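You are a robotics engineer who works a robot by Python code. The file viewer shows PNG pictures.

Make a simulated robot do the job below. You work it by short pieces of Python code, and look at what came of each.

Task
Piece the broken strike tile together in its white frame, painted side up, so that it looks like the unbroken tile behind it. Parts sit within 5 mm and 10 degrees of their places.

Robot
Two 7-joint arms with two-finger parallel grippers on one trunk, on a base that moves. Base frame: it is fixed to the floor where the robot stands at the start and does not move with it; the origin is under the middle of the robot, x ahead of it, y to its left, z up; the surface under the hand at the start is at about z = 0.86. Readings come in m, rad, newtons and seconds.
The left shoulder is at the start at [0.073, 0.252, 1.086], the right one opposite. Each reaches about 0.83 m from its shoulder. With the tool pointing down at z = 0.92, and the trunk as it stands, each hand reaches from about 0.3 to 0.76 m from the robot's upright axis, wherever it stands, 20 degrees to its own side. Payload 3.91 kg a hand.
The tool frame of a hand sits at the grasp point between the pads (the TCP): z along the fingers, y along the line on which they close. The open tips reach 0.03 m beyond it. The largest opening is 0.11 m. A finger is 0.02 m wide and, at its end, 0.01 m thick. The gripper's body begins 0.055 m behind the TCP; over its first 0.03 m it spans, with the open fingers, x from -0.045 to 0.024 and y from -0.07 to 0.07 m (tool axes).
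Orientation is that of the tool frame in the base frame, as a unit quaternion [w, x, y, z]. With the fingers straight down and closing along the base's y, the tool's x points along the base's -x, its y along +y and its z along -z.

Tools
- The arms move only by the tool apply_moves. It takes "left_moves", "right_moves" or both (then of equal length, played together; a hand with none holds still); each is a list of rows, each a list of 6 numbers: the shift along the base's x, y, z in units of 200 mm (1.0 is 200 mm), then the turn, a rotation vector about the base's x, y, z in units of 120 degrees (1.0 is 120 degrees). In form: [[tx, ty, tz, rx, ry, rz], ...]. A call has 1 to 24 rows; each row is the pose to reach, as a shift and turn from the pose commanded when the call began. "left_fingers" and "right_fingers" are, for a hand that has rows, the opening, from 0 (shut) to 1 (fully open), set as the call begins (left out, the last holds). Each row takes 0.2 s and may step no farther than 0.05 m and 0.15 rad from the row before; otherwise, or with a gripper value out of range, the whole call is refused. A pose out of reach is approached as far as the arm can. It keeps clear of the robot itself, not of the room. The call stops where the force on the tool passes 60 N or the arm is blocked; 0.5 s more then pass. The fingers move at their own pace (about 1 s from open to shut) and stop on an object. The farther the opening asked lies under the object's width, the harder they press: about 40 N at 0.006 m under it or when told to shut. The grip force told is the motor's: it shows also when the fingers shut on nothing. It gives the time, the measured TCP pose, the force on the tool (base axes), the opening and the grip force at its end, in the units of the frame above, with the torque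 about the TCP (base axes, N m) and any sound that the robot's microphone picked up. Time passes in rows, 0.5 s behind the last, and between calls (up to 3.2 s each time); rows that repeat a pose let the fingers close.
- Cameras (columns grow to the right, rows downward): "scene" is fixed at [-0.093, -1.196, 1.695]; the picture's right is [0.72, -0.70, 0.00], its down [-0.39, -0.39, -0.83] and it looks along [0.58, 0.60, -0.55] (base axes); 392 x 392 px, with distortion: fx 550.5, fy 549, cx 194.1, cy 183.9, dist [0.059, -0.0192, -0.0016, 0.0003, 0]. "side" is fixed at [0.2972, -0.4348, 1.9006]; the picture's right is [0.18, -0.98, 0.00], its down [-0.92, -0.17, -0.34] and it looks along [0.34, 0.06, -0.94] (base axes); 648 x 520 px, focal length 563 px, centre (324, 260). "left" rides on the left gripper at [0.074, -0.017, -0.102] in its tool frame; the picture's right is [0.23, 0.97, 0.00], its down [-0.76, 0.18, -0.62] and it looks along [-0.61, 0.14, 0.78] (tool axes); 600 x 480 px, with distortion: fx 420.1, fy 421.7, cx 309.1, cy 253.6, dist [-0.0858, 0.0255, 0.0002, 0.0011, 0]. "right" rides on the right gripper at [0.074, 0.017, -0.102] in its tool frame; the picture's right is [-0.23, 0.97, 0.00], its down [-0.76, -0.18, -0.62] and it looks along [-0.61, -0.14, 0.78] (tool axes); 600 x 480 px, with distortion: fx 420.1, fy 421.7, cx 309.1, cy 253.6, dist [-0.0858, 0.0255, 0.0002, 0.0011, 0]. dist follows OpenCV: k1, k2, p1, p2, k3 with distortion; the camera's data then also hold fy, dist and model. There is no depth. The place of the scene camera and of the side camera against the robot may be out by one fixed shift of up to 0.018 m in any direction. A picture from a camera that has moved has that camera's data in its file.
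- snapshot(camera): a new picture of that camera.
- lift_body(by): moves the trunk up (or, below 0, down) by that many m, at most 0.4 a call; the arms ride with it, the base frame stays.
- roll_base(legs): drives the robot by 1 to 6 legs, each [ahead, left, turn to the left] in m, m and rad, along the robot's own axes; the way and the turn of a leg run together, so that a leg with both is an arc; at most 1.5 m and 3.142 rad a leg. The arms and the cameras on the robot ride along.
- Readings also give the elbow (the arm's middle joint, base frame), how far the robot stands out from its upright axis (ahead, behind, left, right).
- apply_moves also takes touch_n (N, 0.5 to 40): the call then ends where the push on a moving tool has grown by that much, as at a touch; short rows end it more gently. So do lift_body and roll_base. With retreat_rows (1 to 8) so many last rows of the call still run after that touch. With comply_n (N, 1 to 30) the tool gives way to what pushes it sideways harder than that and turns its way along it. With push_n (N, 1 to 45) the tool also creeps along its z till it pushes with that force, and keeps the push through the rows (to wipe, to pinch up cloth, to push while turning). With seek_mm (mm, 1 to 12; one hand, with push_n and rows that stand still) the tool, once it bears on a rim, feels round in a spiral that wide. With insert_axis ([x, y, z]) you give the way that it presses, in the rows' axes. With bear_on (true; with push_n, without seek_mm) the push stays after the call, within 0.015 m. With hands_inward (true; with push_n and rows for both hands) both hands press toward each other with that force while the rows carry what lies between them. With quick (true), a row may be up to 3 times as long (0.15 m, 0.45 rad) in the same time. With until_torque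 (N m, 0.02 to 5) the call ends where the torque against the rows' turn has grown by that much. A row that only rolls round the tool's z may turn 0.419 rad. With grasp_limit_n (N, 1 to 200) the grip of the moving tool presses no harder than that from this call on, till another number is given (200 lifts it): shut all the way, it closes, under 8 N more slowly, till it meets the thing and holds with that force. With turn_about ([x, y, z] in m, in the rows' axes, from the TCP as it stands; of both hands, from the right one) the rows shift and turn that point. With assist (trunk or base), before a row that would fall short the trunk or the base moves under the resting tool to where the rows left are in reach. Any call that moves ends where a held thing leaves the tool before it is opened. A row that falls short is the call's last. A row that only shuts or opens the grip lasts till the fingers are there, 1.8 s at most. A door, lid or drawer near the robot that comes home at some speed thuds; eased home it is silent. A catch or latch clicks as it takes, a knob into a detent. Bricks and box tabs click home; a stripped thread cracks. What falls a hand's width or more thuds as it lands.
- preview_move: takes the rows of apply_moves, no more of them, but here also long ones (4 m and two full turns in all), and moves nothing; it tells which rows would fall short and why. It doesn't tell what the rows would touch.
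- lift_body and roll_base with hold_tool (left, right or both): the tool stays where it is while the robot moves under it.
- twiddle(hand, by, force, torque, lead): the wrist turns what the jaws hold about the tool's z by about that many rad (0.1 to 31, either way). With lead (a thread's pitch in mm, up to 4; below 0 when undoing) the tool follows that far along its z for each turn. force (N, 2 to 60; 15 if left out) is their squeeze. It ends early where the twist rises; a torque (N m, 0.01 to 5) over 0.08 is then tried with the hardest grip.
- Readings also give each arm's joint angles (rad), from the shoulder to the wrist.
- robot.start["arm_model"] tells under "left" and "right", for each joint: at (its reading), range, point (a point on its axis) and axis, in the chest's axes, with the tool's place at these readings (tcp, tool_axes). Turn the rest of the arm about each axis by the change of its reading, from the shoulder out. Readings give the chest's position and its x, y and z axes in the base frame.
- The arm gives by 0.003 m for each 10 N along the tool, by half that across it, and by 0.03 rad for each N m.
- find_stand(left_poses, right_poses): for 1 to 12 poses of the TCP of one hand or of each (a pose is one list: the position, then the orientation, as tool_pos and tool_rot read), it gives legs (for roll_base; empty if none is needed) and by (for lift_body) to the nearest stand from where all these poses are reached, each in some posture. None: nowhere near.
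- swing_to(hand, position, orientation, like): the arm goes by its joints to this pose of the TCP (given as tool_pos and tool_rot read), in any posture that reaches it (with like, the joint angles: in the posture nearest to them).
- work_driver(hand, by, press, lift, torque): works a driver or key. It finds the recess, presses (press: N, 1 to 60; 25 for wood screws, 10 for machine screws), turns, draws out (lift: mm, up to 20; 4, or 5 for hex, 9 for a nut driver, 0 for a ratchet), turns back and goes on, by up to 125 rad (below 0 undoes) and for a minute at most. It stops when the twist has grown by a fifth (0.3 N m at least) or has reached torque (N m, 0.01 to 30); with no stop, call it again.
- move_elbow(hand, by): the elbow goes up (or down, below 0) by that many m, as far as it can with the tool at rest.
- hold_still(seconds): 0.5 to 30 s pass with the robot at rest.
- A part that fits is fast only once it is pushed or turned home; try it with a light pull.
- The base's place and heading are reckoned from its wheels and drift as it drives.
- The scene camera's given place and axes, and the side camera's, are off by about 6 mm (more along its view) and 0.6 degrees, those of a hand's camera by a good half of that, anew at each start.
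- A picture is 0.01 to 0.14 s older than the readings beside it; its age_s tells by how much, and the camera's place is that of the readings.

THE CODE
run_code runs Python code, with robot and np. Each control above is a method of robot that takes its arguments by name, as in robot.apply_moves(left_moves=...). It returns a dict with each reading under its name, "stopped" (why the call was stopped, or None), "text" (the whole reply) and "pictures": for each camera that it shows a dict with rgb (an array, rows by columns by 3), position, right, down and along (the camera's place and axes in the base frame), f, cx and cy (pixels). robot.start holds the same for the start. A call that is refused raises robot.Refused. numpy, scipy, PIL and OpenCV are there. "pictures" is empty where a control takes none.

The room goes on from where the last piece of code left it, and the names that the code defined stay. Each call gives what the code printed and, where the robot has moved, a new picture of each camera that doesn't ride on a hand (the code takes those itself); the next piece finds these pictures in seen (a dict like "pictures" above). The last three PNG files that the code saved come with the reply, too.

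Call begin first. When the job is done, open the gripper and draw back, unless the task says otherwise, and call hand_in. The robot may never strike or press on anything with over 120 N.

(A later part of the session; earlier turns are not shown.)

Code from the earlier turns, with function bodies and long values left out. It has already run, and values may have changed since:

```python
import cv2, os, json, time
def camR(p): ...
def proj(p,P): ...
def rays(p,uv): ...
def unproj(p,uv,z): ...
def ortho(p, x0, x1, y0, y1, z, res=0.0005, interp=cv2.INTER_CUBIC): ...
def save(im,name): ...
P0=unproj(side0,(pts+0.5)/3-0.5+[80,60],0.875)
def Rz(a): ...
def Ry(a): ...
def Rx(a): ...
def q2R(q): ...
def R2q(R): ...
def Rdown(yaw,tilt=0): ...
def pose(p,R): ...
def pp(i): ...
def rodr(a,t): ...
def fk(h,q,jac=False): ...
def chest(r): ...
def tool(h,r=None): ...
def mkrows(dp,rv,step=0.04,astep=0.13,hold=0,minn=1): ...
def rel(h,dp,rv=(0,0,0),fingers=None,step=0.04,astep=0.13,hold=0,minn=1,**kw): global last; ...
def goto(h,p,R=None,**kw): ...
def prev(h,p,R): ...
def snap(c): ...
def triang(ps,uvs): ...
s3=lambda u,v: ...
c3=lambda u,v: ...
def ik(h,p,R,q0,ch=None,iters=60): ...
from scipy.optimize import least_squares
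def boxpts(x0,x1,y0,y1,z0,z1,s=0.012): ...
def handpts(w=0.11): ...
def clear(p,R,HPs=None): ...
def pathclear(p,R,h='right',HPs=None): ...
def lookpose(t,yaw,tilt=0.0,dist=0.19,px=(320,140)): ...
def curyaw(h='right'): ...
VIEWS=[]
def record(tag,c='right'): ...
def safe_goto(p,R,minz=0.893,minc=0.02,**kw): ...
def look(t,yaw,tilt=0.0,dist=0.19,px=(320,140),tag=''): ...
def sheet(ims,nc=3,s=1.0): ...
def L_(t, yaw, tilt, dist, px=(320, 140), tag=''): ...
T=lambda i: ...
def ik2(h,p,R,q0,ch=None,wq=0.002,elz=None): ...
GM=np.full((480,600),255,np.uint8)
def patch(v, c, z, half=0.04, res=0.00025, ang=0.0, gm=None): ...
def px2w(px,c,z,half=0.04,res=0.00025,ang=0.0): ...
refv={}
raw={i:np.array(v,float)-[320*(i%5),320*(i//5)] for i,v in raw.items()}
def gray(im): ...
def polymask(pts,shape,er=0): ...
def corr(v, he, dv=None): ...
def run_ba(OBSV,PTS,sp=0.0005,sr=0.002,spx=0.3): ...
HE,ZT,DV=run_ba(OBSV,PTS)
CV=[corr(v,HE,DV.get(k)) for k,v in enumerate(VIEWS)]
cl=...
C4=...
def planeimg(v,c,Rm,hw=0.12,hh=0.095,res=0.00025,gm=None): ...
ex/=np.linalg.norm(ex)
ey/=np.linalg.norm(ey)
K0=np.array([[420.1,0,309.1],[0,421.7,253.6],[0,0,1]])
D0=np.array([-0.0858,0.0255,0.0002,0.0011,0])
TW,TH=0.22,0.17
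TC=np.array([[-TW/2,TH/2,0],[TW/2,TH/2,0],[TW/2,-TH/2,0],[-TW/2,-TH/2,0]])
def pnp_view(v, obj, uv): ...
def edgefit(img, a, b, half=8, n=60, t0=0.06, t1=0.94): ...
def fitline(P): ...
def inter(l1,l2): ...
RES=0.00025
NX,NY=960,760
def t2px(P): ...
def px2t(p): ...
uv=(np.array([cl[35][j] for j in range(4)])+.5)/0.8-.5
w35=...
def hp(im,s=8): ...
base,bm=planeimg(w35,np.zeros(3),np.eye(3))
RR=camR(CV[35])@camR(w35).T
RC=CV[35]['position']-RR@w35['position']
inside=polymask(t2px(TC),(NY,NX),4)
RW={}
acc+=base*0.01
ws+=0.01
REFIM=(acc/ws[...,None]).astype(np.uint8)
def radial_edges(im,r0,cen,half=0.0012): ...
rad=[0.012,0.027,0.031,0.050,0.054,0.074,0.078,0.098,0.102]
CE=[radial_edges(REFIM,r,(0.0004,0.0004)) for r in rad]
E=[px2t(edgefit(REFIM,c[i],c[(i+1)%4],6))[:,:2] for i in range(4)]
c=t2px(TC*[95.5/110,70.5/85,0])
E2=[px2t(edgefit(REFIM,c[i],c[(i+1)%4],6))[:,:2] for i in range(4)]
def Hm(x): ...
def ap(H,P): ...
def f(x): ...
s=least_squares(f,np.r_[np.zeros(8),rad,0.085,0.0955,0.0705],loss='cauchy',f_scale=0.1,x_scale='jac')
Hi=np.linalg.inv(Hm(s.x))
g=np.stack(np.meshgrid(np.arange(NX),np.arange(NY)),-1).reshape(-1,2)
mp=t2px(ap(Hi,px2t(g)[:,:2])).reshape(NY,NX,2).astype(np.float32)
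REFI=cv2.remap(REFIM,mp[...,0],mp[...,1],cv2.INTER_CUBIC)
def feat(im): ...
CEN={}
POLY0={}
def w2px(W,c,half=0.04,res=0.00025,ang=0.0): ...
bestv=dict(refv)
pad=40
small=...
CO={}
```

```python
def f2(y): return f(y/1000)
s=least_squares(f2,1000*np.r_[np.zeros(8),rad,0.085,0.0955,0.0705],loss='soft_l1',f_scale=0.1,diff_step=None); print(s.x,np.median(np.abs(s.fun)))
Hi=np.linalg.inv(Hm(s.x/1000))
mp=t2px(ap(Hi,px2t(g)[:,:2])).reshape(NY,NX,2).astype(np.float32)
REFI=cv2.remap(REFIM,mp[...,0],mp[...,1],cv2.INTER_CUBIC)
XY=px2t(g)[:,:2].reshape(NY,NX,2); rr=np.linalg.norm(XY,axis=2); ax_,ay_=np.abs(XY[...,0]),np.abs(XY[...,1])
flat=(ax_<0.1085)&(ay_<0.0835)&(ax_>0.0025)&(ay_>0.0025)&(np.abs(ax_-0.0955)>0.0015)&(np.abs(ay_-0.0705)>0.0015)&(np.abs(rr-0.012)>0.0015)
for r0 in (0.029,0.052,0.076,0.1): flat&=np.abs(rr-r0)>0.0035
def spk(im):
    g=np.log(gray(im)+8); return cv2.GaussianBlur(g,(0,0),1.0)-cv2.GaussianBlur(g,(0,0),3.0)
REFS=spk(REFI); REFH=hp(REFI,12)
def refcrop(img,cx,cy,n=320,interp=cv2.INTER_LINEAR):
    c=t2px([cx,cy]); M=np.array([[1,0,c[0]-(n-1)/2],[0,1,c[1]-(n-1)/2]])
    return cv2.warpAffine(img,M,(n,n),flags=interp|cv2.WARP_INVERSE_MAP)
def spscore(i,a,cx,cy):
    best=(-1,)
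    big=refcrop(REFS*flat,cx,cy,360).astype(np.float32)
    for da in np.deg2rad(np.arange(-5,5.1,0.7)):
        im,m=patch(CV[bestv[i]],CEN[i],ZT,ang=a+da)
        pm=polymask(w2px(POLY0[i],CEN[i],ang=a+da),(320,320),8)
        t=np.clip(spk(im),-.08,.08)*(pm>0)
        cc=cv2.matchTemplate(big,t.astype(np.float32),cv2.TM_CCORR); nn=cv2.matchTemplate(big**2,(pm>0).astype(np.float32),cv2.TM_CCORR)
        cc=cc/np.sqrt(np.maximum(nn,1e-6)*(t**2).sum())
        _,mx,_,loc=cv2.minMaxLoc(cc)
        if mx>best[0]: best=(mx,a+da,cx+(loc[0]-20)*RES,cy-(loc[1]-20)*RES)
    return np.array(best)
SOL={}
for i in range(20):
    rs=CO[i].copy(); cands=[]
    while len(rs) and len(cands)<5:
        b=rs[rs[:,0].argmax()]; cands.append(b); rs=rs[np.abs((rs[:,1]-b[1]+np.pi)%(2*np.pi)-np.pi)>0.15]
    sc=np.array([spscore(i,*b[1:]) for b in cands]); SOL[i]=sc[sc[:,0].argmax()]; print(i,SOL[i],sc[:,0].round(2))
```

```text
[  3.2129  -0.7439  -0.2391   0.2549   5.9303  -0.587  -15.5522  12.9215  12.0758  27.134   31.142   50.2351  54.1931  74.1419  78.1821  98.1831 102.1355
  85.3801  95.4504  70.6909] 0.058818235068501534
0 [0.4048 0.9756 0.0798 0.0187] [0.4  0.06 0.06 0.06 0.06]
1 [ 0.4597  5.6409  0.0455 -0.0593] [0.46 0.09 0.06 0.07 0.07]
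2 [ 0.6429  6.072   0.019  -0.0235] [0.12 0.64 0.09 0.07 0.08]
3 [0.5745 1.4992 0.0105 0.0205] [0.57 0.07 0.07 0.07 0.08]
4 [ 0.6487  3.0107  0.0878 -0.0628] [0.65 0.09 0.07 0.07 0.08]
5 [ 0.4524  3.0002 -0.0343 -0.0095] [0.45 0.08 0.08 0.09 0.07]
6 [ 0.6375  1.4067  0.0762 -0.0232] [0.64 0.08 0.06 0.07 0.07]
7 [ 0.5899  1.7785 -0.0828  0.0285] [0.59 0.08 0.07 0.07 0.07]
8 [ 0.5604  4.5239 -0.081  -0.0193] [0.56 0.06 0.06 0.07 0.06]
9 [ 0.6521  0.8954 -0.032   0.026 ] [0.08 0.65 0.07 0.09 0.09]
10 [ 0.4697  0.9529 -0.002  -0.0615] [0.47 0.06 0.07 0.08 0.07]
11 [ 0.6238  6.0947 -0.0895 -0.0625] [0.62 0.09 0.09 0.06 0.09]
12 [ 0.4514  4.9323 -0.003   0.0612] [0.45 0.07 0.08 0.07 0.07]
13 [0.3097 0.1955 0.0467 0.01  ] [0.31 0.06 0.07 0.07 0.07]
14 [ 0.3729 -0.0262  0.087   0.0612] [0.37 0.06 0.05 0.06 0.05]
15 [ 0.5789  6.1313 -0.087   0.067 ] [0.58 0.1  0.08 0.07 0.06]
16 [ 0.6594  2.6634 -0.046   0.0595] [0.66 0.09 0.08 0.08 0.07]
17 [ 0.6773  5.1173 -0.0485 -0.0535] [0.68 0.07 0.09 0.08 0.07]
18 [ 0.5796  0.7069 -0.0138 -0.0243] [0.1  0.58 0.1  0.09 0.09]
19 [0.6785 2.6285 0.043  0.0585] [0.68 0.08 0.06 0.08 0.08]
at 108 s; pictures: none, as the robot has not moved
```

```python
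REFH=hp(REFI,12)
def R2(a): return np.array([[np.cos(a),-np.sin(a)],[np.sin(a),np.cos(a)]])
# a shard's pose: world = R2(th) @ tile + t   (tile x right, y up)
def pose_from_sol(i):
    _,a,cx,cy=SOL[i]; th=a-np.pi/2; return np.r_[CEN[i][:2]-R2(th)@[cx,cy],th]
def t2w(ps,P): return np.asarray(P)[...,:2]@R2(ps[2]).T+ps[:2]
def w2t(ps,W): return (np.asarray(W)[...,:2]-ps[:2])@R2(ps[2])
PS={i:pose_from_sol(i) for i in range(20)}
POLY={i:w2t(PS[i],POLY0[i]) for i in range(20)}
def ccw(P):
    return P if np.sum(P[:,0]*np.roll(P[:,1],-1)-P[:,1]*np.roll(P[:,0],-1))>0 else P[::-1]
POLY={i:ccw(P) for i,P in POLY.items()}
def centroid(P):
    c=P[:,0]*np.roll(P[:,1],-1)-P[:,1]*np.roll(P[:,0],-1); return ((P+np.roll(P,-1,0))*c[:,None]).sum(0)/(3*c.sum())
def tpatch(v,ps,c,z,half=0.04,gm=None):
    return patch(v,t2w(ps,c),z,half=half,ang=ps[2]+np.pi/2,gm=gm)
def loc2px(P,c,n=320): P=np.asarray(P); return np.c_[(P[:,0]-c[0])/RES+(n-1)/2,-(P[:,1]-c[1])/RES+(n-1)/2]
def px2loc(p,c,n=320): p=np.asarray(p); return np.c_[(p[:,0]-(n-1)/2)*RES+c[0],-(p[:,1]-(n-1)/2)*RES+c[1]]
def rigid(A,B):
    a=A.mean(0);b=B.mean(0); H=(A-a).T@(B-b); th=np.arctan2(H[0,1]-H[1,0],H[0,0]+H[1,1]); return np.r_[b-R2(th)@a,th]
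def mhp(im,m,s=12):
    g=np.log(gray(im)+12); w=(m>0).astype(np.float32)
    return ((g-cv2.GaussianBlur(g*w,(0,0),s)/np.maximum(cv2.GaussianBlur(w,(0,0),s),1e-3))).astype(np.float32)
def align(v,i,ps,z,mode=cv2.MOTION_AFFINE,gm=None,er=5,gs=3):
    c=centroid(POLY[i]); im,m=tpatch(v,ps,c,z,gm=gm)
    pm=polymask(loc2px(POLY[i],c),(320,320),er); full=(pm>0).sum(); pm&=cv2.erode(m,np.ones((7,7),np.uint8))
    if (pm>0).sum()<0.3*full: return None
    rf=mhp(refcrop(REFI,*c),pm); a=mhp(im,pm)
    try: cc,Wm=cv2.findTransformECC(a,rf,np.eye(2,3,dtype=np.float32),mode,(3,80,1e-6),pm,gs)
    except Exception: return None
    A=cv2.invertAffineTransform(Wm); ys,xs=np.nonzero(pm[::12,::12]); kp=np.c_[xs,ys]*12.0
    Tt=px2loc(kp,c); Ww=t2w(ps,px2loc(kp@A[:,:2].T+A[:,2],c))
    return dict(cc=cc,A=A,T=Tt,W=Ww,uv=proj(v,np.c_[Ww,np.full(len(Ww),z)]),ps=rigid(Tt,Ww),vis=(pm>0).sum()/full)
WT={}
canvas=np.full((NY,NX,3),40,np.uint8); ims=[]
for i in range(20):
    v=CV[bestv[i]]
    for it in range(2):
        a=align(v,i,PS[i],ZT); PS[i]=a['ps']
    print(i,round(a['cc'],3),(a['A'][:,:2]-np.eye(2)).ravel()*100)
    c=centroid(POLY[i]); im,m=tpatch(v,PS[i],c,ZT); im=cv2.warpAffine(im,a['A'],(320,320),flags=cv2.INTER_CUBIC|cv2.WARP_INVERSE_MAP); WT[i]=(im,c)
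    P=loc2px(POLY[i],c); n=len(P); ls=[]
    for k in range(n):
        L=np.linalg.norm(P[k]-P[(k+1)%n]); ls.append(fitline(edgefit(im,P[k],P[(k+1)%n],3,40,min(0.25,6/L),1-min(0.25,6/L))))
    P2=np.array([inter(ls[k-1],ls[k]) for k in range(n)]); POLY[i]=px2loc(P2,c)
    d=cv2.resize(im,None,fx=1.25,fy=1.25); cv2.polylines(d,[np.round(((P2+.5)*1.25-.5)*16).astype(np.int32)],True,(255,0,255),1,cv2.LINE_AA,4); cv2.putText(d,str(i),(5,20),0,0.7,(255,255,0),2); ims.append(d)
    cp_=t2px(c); big=cv2.warpAffine(im,np.array([[1,0,cp_[0]-159.5],[0,1,cp_[1]-159.5]]),(NX,NY)); mk=polymask(t2px(POLY[i]),(NY,NX))>0; canvas[mk]=big[mk]
cv=cv2.resize(canvas,None,fx=1.6,fy=1.6)
for i in range(20): cv2.putText(cv,str(i),tuple((t2px(centroid(POLY[i]))*1.6).astype(int)),0,1,(255,0,255),2)
save(cv,'a.png'); save(sheet(ims,5),'b.png')
```

```text
0 0.947 [ 0.168  -0.2776 -0.1228 -0.3838]
1 0.955 [ 0.0689 -0.303  -0.2109  0.6343]
2 0.996 [-0.1897 -0.0097 -0.0487 -0.2304]
3 0.993 [ 0.253  -0.1174 -0.1432  0.1241]
4 0.995 [-0.219   0.0032 -0.0018 -0.1285]
5 0.994 [-0.1361  0.0312 -0.0451 -0.4041]
6 0.99 [-0.463  -0.0609 -0.0177 -0.8506]
7 0.992 [-0.1823  0.0289  0.0493 -0.6103]
8 0.99 [ 0.5798 -0.059  -0.0768  0.1441]
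9 0.993 [-0.0096  0.1363  0.0582 -0.4007]
10 0.994 [-0.4567  0.0553  0.0379 -0.3377]
11 0.991 [ 0.423  -0.0061  0.0465 -0.3238]
12 0.994 [-0.0833  0.133   0.1776 -0.0004]
13 0.984 [-0.5233 -0.0416 -0.033  -0.3963]
14 0.96 [-0.1009  0.2425  0.2707 -0.0714]
15 0.99 [-0.4076 -0.0133 -0.0025 -0.4216]
16 0.988 [0.1194 0.0531 0.1031 0.1732]
17 0.98 [-0.0485  0.01   -0.0488  0.1938]
18 0.993 [-0.3182  0.0532 -0.0559 -0.5124]
19 0.976 [-0.677  -0.0404 -0.0784 -0.4745]
at 108 s; pictures: a.png, b.png
```

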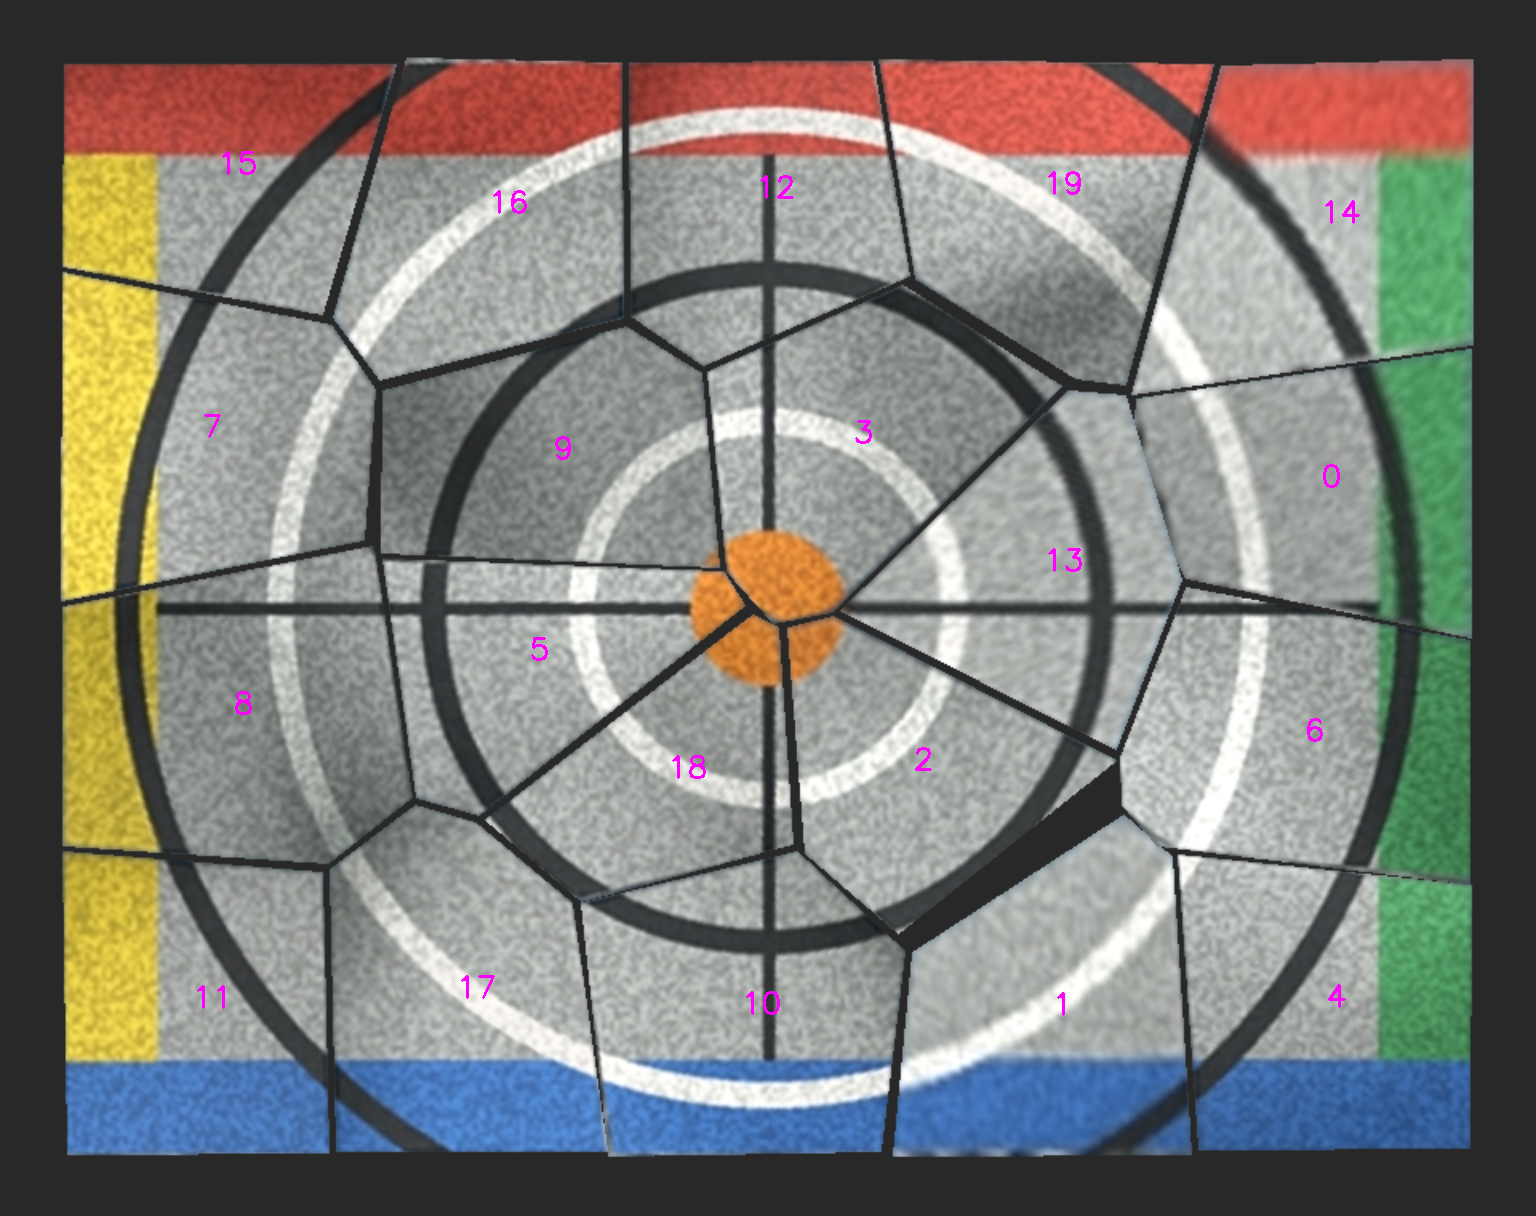

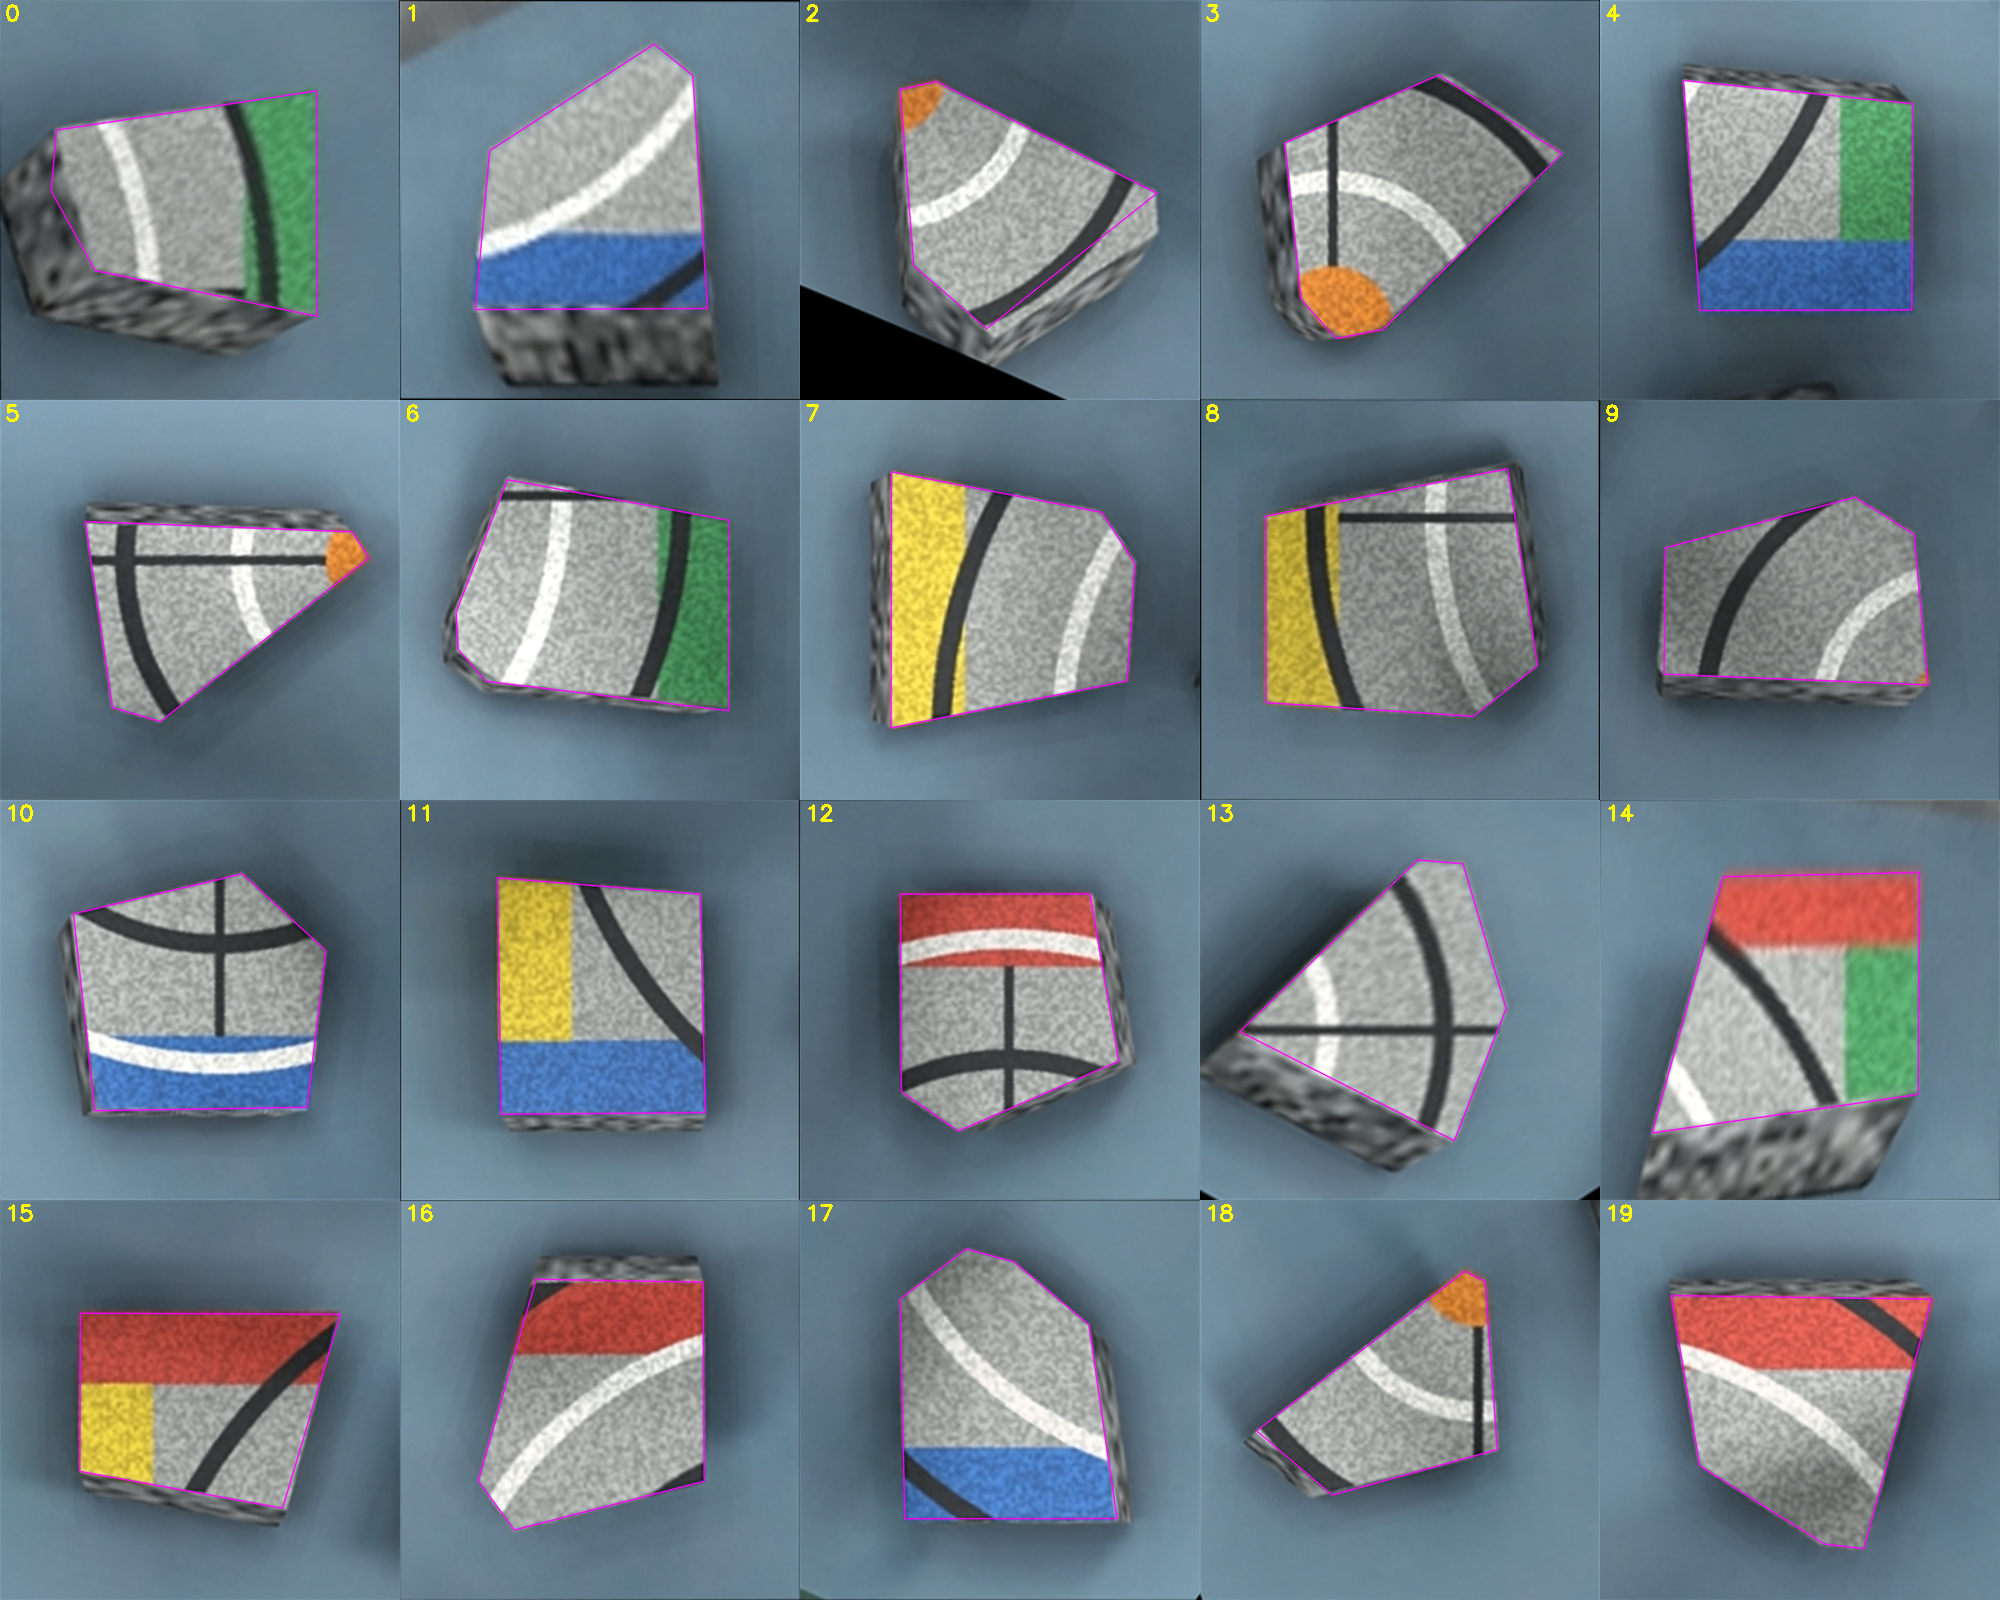

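```python
Vx=dict(A1=(402,62),A2=(625,62),A3=(877,62),A4=(1218,62),B1=(1472,346),B2=(1472,637),B3=(1472,882),C1=(332,1153),C2=(607,1153),C3=(887,1153),C4=(1195,1153),D1=(64,269),D2=(64,604),D3=(64,849),
TL=(64,62),TR=(1472,62),BL=(64,1153),BR=(1472,1153),a=(329,319),b=(379,385),c=(627,321),d=(705,370),e=(912,281),f=(1068,385),g=(1130,390),h=(1131,397),i=(1184,581),j=(1118,756),k=(1121,810),l=(1174,851),m=(908,945),n=(799,848),o=(578,902),p=(481,819),q=(415,801),r=(327,868),s=(376,543),t=(378,557),u=(723,569),v=(752,607),w=(782,624),x=(838,612))
Vx={k:px2t((np.array(v)+.5)/1.6-.5)[:2] for k,v in Vx.items()}
CELL={15:'TL A1 a D1',16:'A1 A2 c b a',12:'A2 A3 e d c',19:'A3 A4 g f e',14:'A4 TR B1 h g',0:'h B1 B2 i',6:'i B2 B3 l k j',4:'l B3 BR C4',1:'m k l C4 C3',10:'o n m C3 C2',17:'r q p o C2 C1',11:'D3 r C1 BL',8:'D2 s t q r D3',7:'D1 a b s D2',9:'b c d u t s',3:'d e f x w v u',13:'f g h i j x',2:'x j k m n w',18:'v w n o p',5:'t u v p q'}
CELL={i:c.split() for i,c in CELL.items()}
own={k:[i for i in CELL if k in CELL[i]] for k in Vx}
def fv(x):
    S=x.reshape(20,2); r=[]
    for k,o in own.items():
        for a in o:
            for b in o:
                if a<b: n=S[b]-S[a]; r.append((Vx[k]*1000-(S[a]+S[b])/2)@n/np.linalg.norm(n))
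    return np.array(r)
S0=np.array([np.mean([Vx[k] for k in CELL[i]],0) for i in range(20)])*1000
s=least_squares(fv,S0.ravel()); print(np.abs(s.fun).max(),s.fun.std()); SEED=s.x.reshape(20,2)/1000; print(SEED.T)
```

```text
0.5983151414381663 0.1546402338950892
[[ 0.0917  0.0503  0.0238  0.013   0.0803 -0.0305  0.085  -0.0927 -0.0853 -0.0296 -0.0081 -0.089  -0.0035  0.0358  0.0857 -0.0832 -0.0406 -0.0477 -0.016
   0.0437]
 [ 0.0169 -0.0643 -0.0221  0.0243 -0.0622 -0.0068 -0.0177  0.0234 -0.0145  0.0205 -0.0583 -0.064   0.0624  0.0012  0.0586  0.0742  0.0622 -0.0631 -0.0253
   0.07  ]]
at 108 s; pictures: none, as the robot has not moved
```

```python
def clip(P,lab,n,d,name):
    out=[];ol=[]
    for k in range(len(P)):
        a,b=P[k],P[(k+1)%len(P)]; sa,sb=a@n-d,b@n-d
        if sa<=0: out.append(a); ol.append(lab[k])
        if sa*sb<0:
            out.append(a+(b-a)*sa/(sa-sb)); ol.append(name if sa<0 else lab[k])
    return np.array(out),ol
def hplane(S,i,j,ins,hw,hh):
    if isinstance(j,str): return {'B':(np.array([0,-1.]),hh),'R':(np.array([1.,0]),hw),'T':(np.array([0,1.]),hh),'L':(np.array([-1.,0]),hw)}[j]
    n=S[j]-S[i]; n=n/np.linalg.norm(n); return n,n@(S[i]+S[j])/2-ins
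def cell(S,i,ins,hw,hh):
    P=np.array([[-hw,-hh],[hw,-hh],[hw,hh],[-hw,hh]]); lab=list('BRTL')
    for j in range(20):
        if j!=i: P,lab=clip(P,lab,*hplane(S,i,j,ins,hw,hh),j)
    return P,lab
x=np.r_[SEED.ravel(),0.0005,0.1098,0.085]
for it in range(2):
    S=x[:40].reshape(20,2); EP=[]
    for i in range(20):
        P,lab=cell(S,i,*x[40:]); im,c=WT[i]; Q=loc2px(P,c)
        for k in range(len(P)):
            L=np.linalg.norm(Q[k]-Q[(k+1)%len(P)])
            if L>25: EP.append((i,lab[k],px2loc(edgefit(im,Q[k],Q[(k+1)%len(P)],3,int(L/5),6/L,1-6/L),c)))
    def fe(y):
        y=y/1000; S=y[:40].reshape(20,2); r=[]
        for i,j,E_ in EP: n,d=hplane(S,i,j,*y[40:]); r.append((E_@n-d)*1000)
        return np.concatenate(r)
    s=least_squares(fe,x*1000,loss='cauchy',f_scale=0.15); x=s.x/1000; print(s.x[40:],np.median(np.abs(s.fun)))
SEED=x[:40].reshape(20,2); LAB={}
for i in range(20): POLY[i],LAB[i]=cell(SEED,i,*x[40:])
CT_={i:centroid(POLY[i]) for i in range(20)}
# thickness: bottom edges of the sides
zs=[]
for i in range(20):
    v=CV[bestv[i]]; W=t2w(PS[i],POLY[i])
    for k in range(len(W)):
        a,b=W[k],W[(k+1)%len(W)]; L=np.linalg.norm(b-a); n=np.array([b[1]-a[1],a[0]-b[0]])/L
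        d=v['position']-np.r_[(a+b)/2,ZT]; tn=(d[:2]@n)/d[2]
        if L<0.025 or tn<0.4: continue
        zz=np.arange(0.850,0.872,0.0001); ts=np.linspace(.2,.8,40)
        P=np.concatenate([np.broadcast_to((a+ts[:,None]*(b-a))[None],(len(zz),40,2)),np.broadcast_to(zz[:,None,None],(len(zz),40,1))],-1)
        uv=proj(v,P).astype(np.float32); Sx=cv2.remap(v['rgb'].astype(np.float32),uv[...,0],uv[...,1],cv2.INTER_LINEAR).mean(1)
        bl=Sx[:,2]-Sx[:,0]; half=(bl[-20:].mean()+bl[30:60].mean())/2
        zb=zz[np.nonzero(bl>half)[0].max()]; zs.append(zb); print(i,k,round(tn,2),round(zb,4))
print('bottom',np.median(zs),'thick',ZT-np.median(zs))
```

```text
[  0.5433 110.0263  85.1706] 0.07461358495311314
[  0.5529 110.0682  85.213 ] 0.08140748192399933
0 2 1.1 0.8599
0 3 0.87 0.8599
1 0 1.16 0.8598
3 1 0.47 0.8601
13 4 0.8 0.8602
14 3 1.3 0.8598
16 0 0.4 0.8603
bottom 0.8598999999999989 thick 0.015212209832097257
at 108 s; pictures: none, as the robot has not moved
```

```python
ims=[cv2.resize(VIEWS[k]['rgb'][0:330,120:560],None,fx=2,fy=2,interpolation=cv2.INTER_CUBIC) for k in (20,21,22,23)]
save(sheet(ims,2),'a.png')
```

```text
at 108 s; pictures: a.png
```

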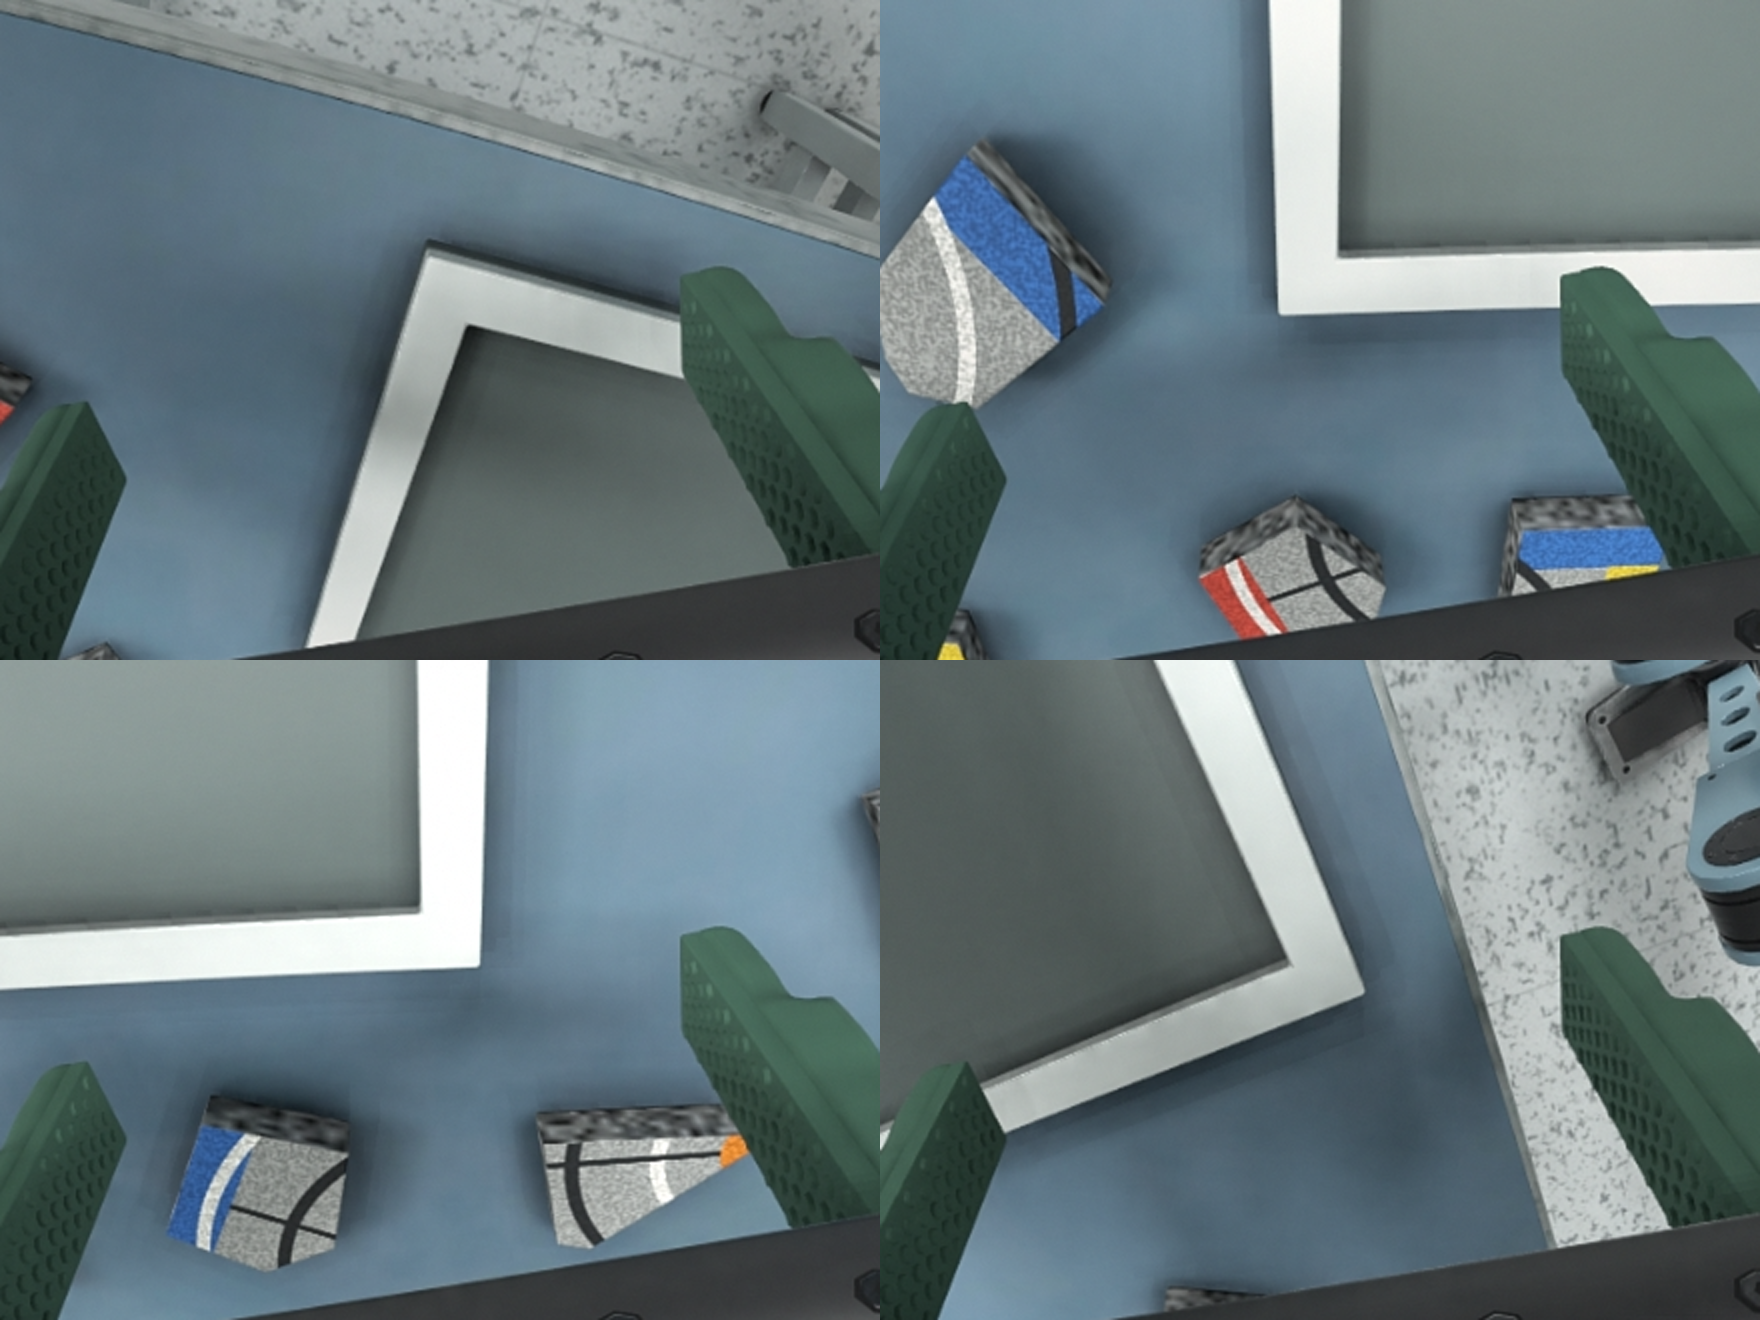

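```python
def frame_edges(v,F,half=0.003,gm=None,occ=None):
    # F: x,y,th,a,b,w,z ; returns list of (edge id, uv) for the edges of the white top
    gmm=cv2.erode(GM if gm is None else gm,np.ones((9,9),np.uint8))
    if occ is not None: gmm=gmm&occ
    wh=cv2.GaussianBlur(v['rgb'].min(2).astype(np.float32),(0,0),0.6)
    res=[]; ss=np.arange(-half,half+1e-9,0.0001)
    for side in range(4):
        n=np.array([[0,-1],[1,0],[0,1],[-1,0]][side],float); t=np.array([-n[1],n[0]]); d=F[3] if side%2 else F[4]; L=F[4] if side%2 else F[3]
        for outer in (0,1):
            ts=np.arange(-L+0.004,L-0.004,0.002); sg=-1 if outer else 1
            P=t2w(F[:3],ts[:,None,None]*t+(d+outer*F[5]+sg*ss)[None,:,None]*n); P=np.concatenate([P,np.full(P.shape[:2]+(1,),F[6])],-1)
            uv=proj(v,P).astype(np.float32)
            ok=(cv2.remap(gmm,uv[...,0],uv[...,1],cv2.INTER_NEAREST)>0).all(1)&(uv>2).all((1,2))&(uv[...,0]<597).all(1)
            if ok.sum()<4: continue
            S=cv2.remap(wh,uv[...,0],uv[...,1],cv2.INTER_CUBIC)[ok]; G=np.gradient(cv2.GaussianBlur(S,(9,1),1.5),axis=1)
            for gI,Pp,Sx in zip(G,P[ok],S):
                j=gI.argmax()
                if j<6 or j>len(ss)-7 or Sx[-6:].mean()-Sx[max(0,j-12):j-4].mean()<25: continue
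                w=np.maximum(gI[j-5:j+6]-0.6*gI[j],0); res.append((side,outer,*proj(v,(Pp[j-5:j+6]*w[:,None]).sum(0)/w.sum())))
    return np.array(res).reshape(-1,4)
def frame_res(v,F,E_):
    W=w2t(F[:3],unproj(v,E_[:,2:],F[6])); s=E_[:,0].astype(int); N=np.array([[0,-1],[1,0],[0,1],[-1,0]],float)[s]
    return ((W*N).sum(1)-np.where(s%2,F[3],F[4])-E_[:,1]*F[5])*1000
F=np.array([0.5065,-0.3565,-np.pi/2-0.19,0.1125,0.0875,0.013,0.866])
for it in range(3):
    ES={k:frame_edges(CV[k],F,0.005 if it==0 else 0.003) for k in range(len(CV))}; ES={k:e for k,e in ES.items() if len(e)>10}
    ks=list(ES)
    def ff(y):
        Fx=y[:7]/1000; d=y[7:].reshape(-1,6)/1000
        r=[frame_res(corr(CV[k],np.zeros(6),d[n]),Fx,ES[k])/0.3 for n,k in enumerate(ks)]
        sp=np.array([0.0002 if k in DV else 0.0005 for k in ks])[:,None]
        return np.concatenate(r+[(d[:,:3]/sp).ravel(),(d[:,3:]/0.001).ravel()])
    s=least_squares(ff,np.r_[F*1000,np.zeros(6*len(ks))],loss='soft_l1',max_nfev=15); F=s.x[:7]/1000; print(s.x[:7],np.median(np.abs(s.fun))*0.3)
print({k:len(e) for k,e in ES.items()}); print(s.x[7:].reshape(-1,6))
# inner wall seen from inside: profile against height
for k,side in ((23,3),(23,2),(22,2),(21,2),(9,0)):
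    v=corr(CV[k],np.zeros(6),s.x[7:].reshape(-1,6)[ks.index(k)]/1000) if k in ks else CV[k]
    n=np.array([[0,-1],[1,0],[0,1],[-1,0]][side],float); t=np.array([-n[1],n[0]]); d=F[3] if side%2 else F[4]
    zz=np.arange(0.856,0.8701,0.0005); W=t2w(F[:3],np.arange(-0.08,0.08,0.002)[:,None]*t+d*n)
    uv=proj(v,np.concatenate([np.broadcast_to(W[None],(len(zz),len(W),2)),np.broadcast_to(zz[:,None,None],(len(zz),len(W),1))],-1)).astype(np.float32)
    ok=(cv2.remap(GM,uv[...,0],uv[...,1],cv2.INTER_NEAREST)>0).all(0)
    if ok.sum(): print(k,side,cv2.remap(gray(v['rgb']),uv[...,0],uv[...,1],cv2.INTER_LINEAR)[:,ok].mean(1).round())
print(zz)
```

```text
[  505.8545  -352.5182 -1759.976    112.2407    86.5692    13.4485   868.1133] 0.07728803377338167
[  505.5629  -350.2837 -1759.0692   111.3464    86.2482    13.3717   870.1067] 0.05803278176436805
[  505.7831  -348.9377 -1758.8597   110.8955    85.9181    13.2796   871.6237] 0.05351400166288961
{3: 252, 4: 117, 7: 43, 8: 63, 10: 136, 11: 85, 12: 74, 13: 57, 18: 38, 19: 11, 20: 46, 21: 84, 22: 198, 23: 109, 24: 346, 25: 111, 27: 46}
[[ 0.0089 -0.1131  0.8187 -0.0383  0.1625  0.2923]
 [ 0.5546 -0.0364 -0.0847 -0.1958 -0.6735 -0.1644]
 [-2.0233  0.0393  0.354  -0.0734  1.2526 -0.2726]
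 [ 1.0001 -0.0167 -0.037  -0.2599 -0.8849 -0.8448]
 [ 0.5032  0.0519 -0.4854  0.5834 -0.7602  0.5938]
 [ 1.0324  0.0168 -0.285   0.3318 -1.1888 -0.1005]
 [-1.1854  0.597   0.0384  0.5566  0.6337 -0.9408]
 [ 0.3307 -0.0488 -0.0428 -0.0431 -0.6063  0.0473]
 [-0.4163  0.2412 -0.0362  0.1091  0.3923  0.5979]
 [ 0.0879  1.0227  0.4389  0.2972 -0.0656  0.015 ]
 [-0.5375  0.0703 -0.0046  0.0687  0.0487 -0.0842]
 [ 0.3083 -0.0502  0.2616  0.3527 -0.1755 -0.9983]
 [-0.9089 -0.6439  0.0281 -0.3971  0.0357 -0.6394]
 [ 0.0244 -0.1512 -0.3342 -0.0795 -0.2757  0.97  ]
 [-0.5466 -0.6976 -0.0179 -0.5438  1.6874 -0.4401]
 [ 0.0201  0.1239  0.0415 -0.0276  0.0329  0.2136]
 [-0.0182 -0.1771  0.1952 -0.1456  0.0501  0.0655]]
23 3 [90. 90. 90. 89. 89. 89. 89. 88. 88. 87. 86. 84. 83. 82. 81. 79. 78. 77. 76. 74. 73. 72. 71. 69. 68. 66. 65. 63. 63.]
23 2 [132. 132. 131. 131. 131. 131. 131. 130. 129. 128. 127. 126. 125. 125. 123. 122. 120. 117. 114. 109. 105.  99.  94.  90.  88.  98. 115. 124. 106.]
22 2 [103. 103. 102. 101. 101. 100.  99.  98.  96.  95.  94.  93.  91.  90.  88.  87.  86.  85.  84.  84.  86.  90.  96. 103. 109. 112. 113. 114. 115.]
21 2 [110. 109. 109. 108. 107. 106. 105. 104. 103. 102. 100.  99.  98.  96.  95.  93.  92.  91.  90.  90.  93. 100. 110. 119. 125. 129. 129. 129. 131.]
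[0.856  0.8565 0.857  0.8575 0.858  0.8585 0.859  0.8595 0.86   0.8605 0.861  0.8615 0.862  0.8625 0.863  0.8635 0.864  0.8645 0.865  0.8655 0.866  0.8665
 0.867  0.8675 0.868  0.8685 0.869  0.8695 0.87  ]
at 108 s; pictures: none, as the robot has not moved
```

```python
def gn(fun,x,iters=8,c=1.0,eps=1e-3):
    x=np.array(x,float)
    for it in range(iters):
        r=fun(x); J=np.stack([(fun(x+eps*e)-r)/eps for e in np.eye(len(x))],1); w=1/(1+(r/c)**2)**0.5
        H=J.T@(J*w[:,None]); dx=-np.linalg.solve(H+1e-9*np.eye(len(x)),J.T@(w*r)); x=x+dx
        if np.abs(dx).max()<2e-3: break
    return x,fun(x),np.sqrt(np.diag(np.linalg.inv(H+1e-9*np.eye(len(x)))))
for it in range(3):
    ES={k:frame_edges(CV[k],F,0.004) for k in range(len(CV))}; ES={k:e for k,e in ES.items() if len(e)>10}; ks=list(ES)
    y,r,sd=gn(ff,np.r_[F*1000,np.zeros(6*len(ks))],6); F=y[:7]/1000; print(y[:7],sd[:7],np.median(np.abs(r))*0.3)
print(y[7:].reshape(-1,6))
FV={k:corr(CV[k],np.zeros(6),y[7:].reshape(-1,6)[n]/1000) for n,k in enumerate(ks)}
ims=[]
for k in (20,21,22,23,7,10):
    im=cv2.resize(VIEWS[k]['rgb'][:360],None,fx=1.6,fy=1.6,interpolation=cv2.INTER_CUBIC)
    for e in ES[k]: cv2.circle(im,tuple(np.round((e[2:]+.5)*1.6-.5).astype(int)),1,(255,0,0),-1)
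    ims.append(im)
save(sheet(ims,2),'a.png')
```

```text
[  505.877   -347.9834 -1759.0968   110.6543    85.6176    13.1575   873.7793] [0.0953 0.0873 0.3445 0.0662 0.0537 0.0145 0.1283] 0.06512608762696426
[  505.8739  -347.9731 -1759.0997   110.7004    85.6494    13.1602   873.7866] [0.0951 0.0872 0.3462 0.0661 0.0534 0.0145 0.127 ] 0.065385726631291
[  505.8695  -347.9667 -1759.1028   110.6995    85.6501    13.1623   873.7885] [0.095  0.0873 0.3468 0.0661 0.0533 0.0146 0.127 ] 0.06610548682936881
[[ 0.2357  0.0448 -0.4019 -0.343  -0.9662  0.0301]
 [ 0.1077 -0.0182 -0.0711 -0.1434 -0.3718 -0.1947]
 [ 0.2341 -0.0293 -0.0288  0.0429 -0.2501  0.193 ]
 [-0.1609 -0.1343  0.1594 -0.0038  1.4724  0.7995]
 [-0.0892  0.0156  0.0869 -0.1225  0.4568 -0.2121]
 [ 0.0308  0.2617  0.0103  0.4519  0.0056 -1.5174]
 [ 0.05   -0.0198 -0.0949  0.1945 -0.23    0.4723]
 [ 0.004   0.0201  0.0395  0.7239 -0.0083  0.3613]
 [ 0.0379 -0.0408 -0.0258 -0.1412 -0.8274  0.288 ]
 [-0.0651 -0.0021 -0.0217  0.042   0.074   0.0078]
 [-0.0455  0.0862 -0.0139  0.0112  0.1074  0.0796]
 [ 2.2832  0.6923 -3.98    0.0843 -0.0188 -0.2975]
 [ 0.7197 -0.705   0.2098  0.3229 -0.3358 -1.0632]
 [-0.2577  0.0577  0.1089 -0.089  -0.0618 -0.776 ]
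 [ 0.5615 -0.2441 -0.5848 -0.8446 -0.2151  0.2649]
 [-0.2269 -0.1375  0.9883 -0.1377  2.1237 -0.5384]
 [-0.2409  0.0472 -0.0798  0.2937  1.0871 -0.4254]
 [ 0.3478 -0.4177  0.632  -0.3111 -0.0145  0.2421]]
at 108 s; pictures: a.png
```

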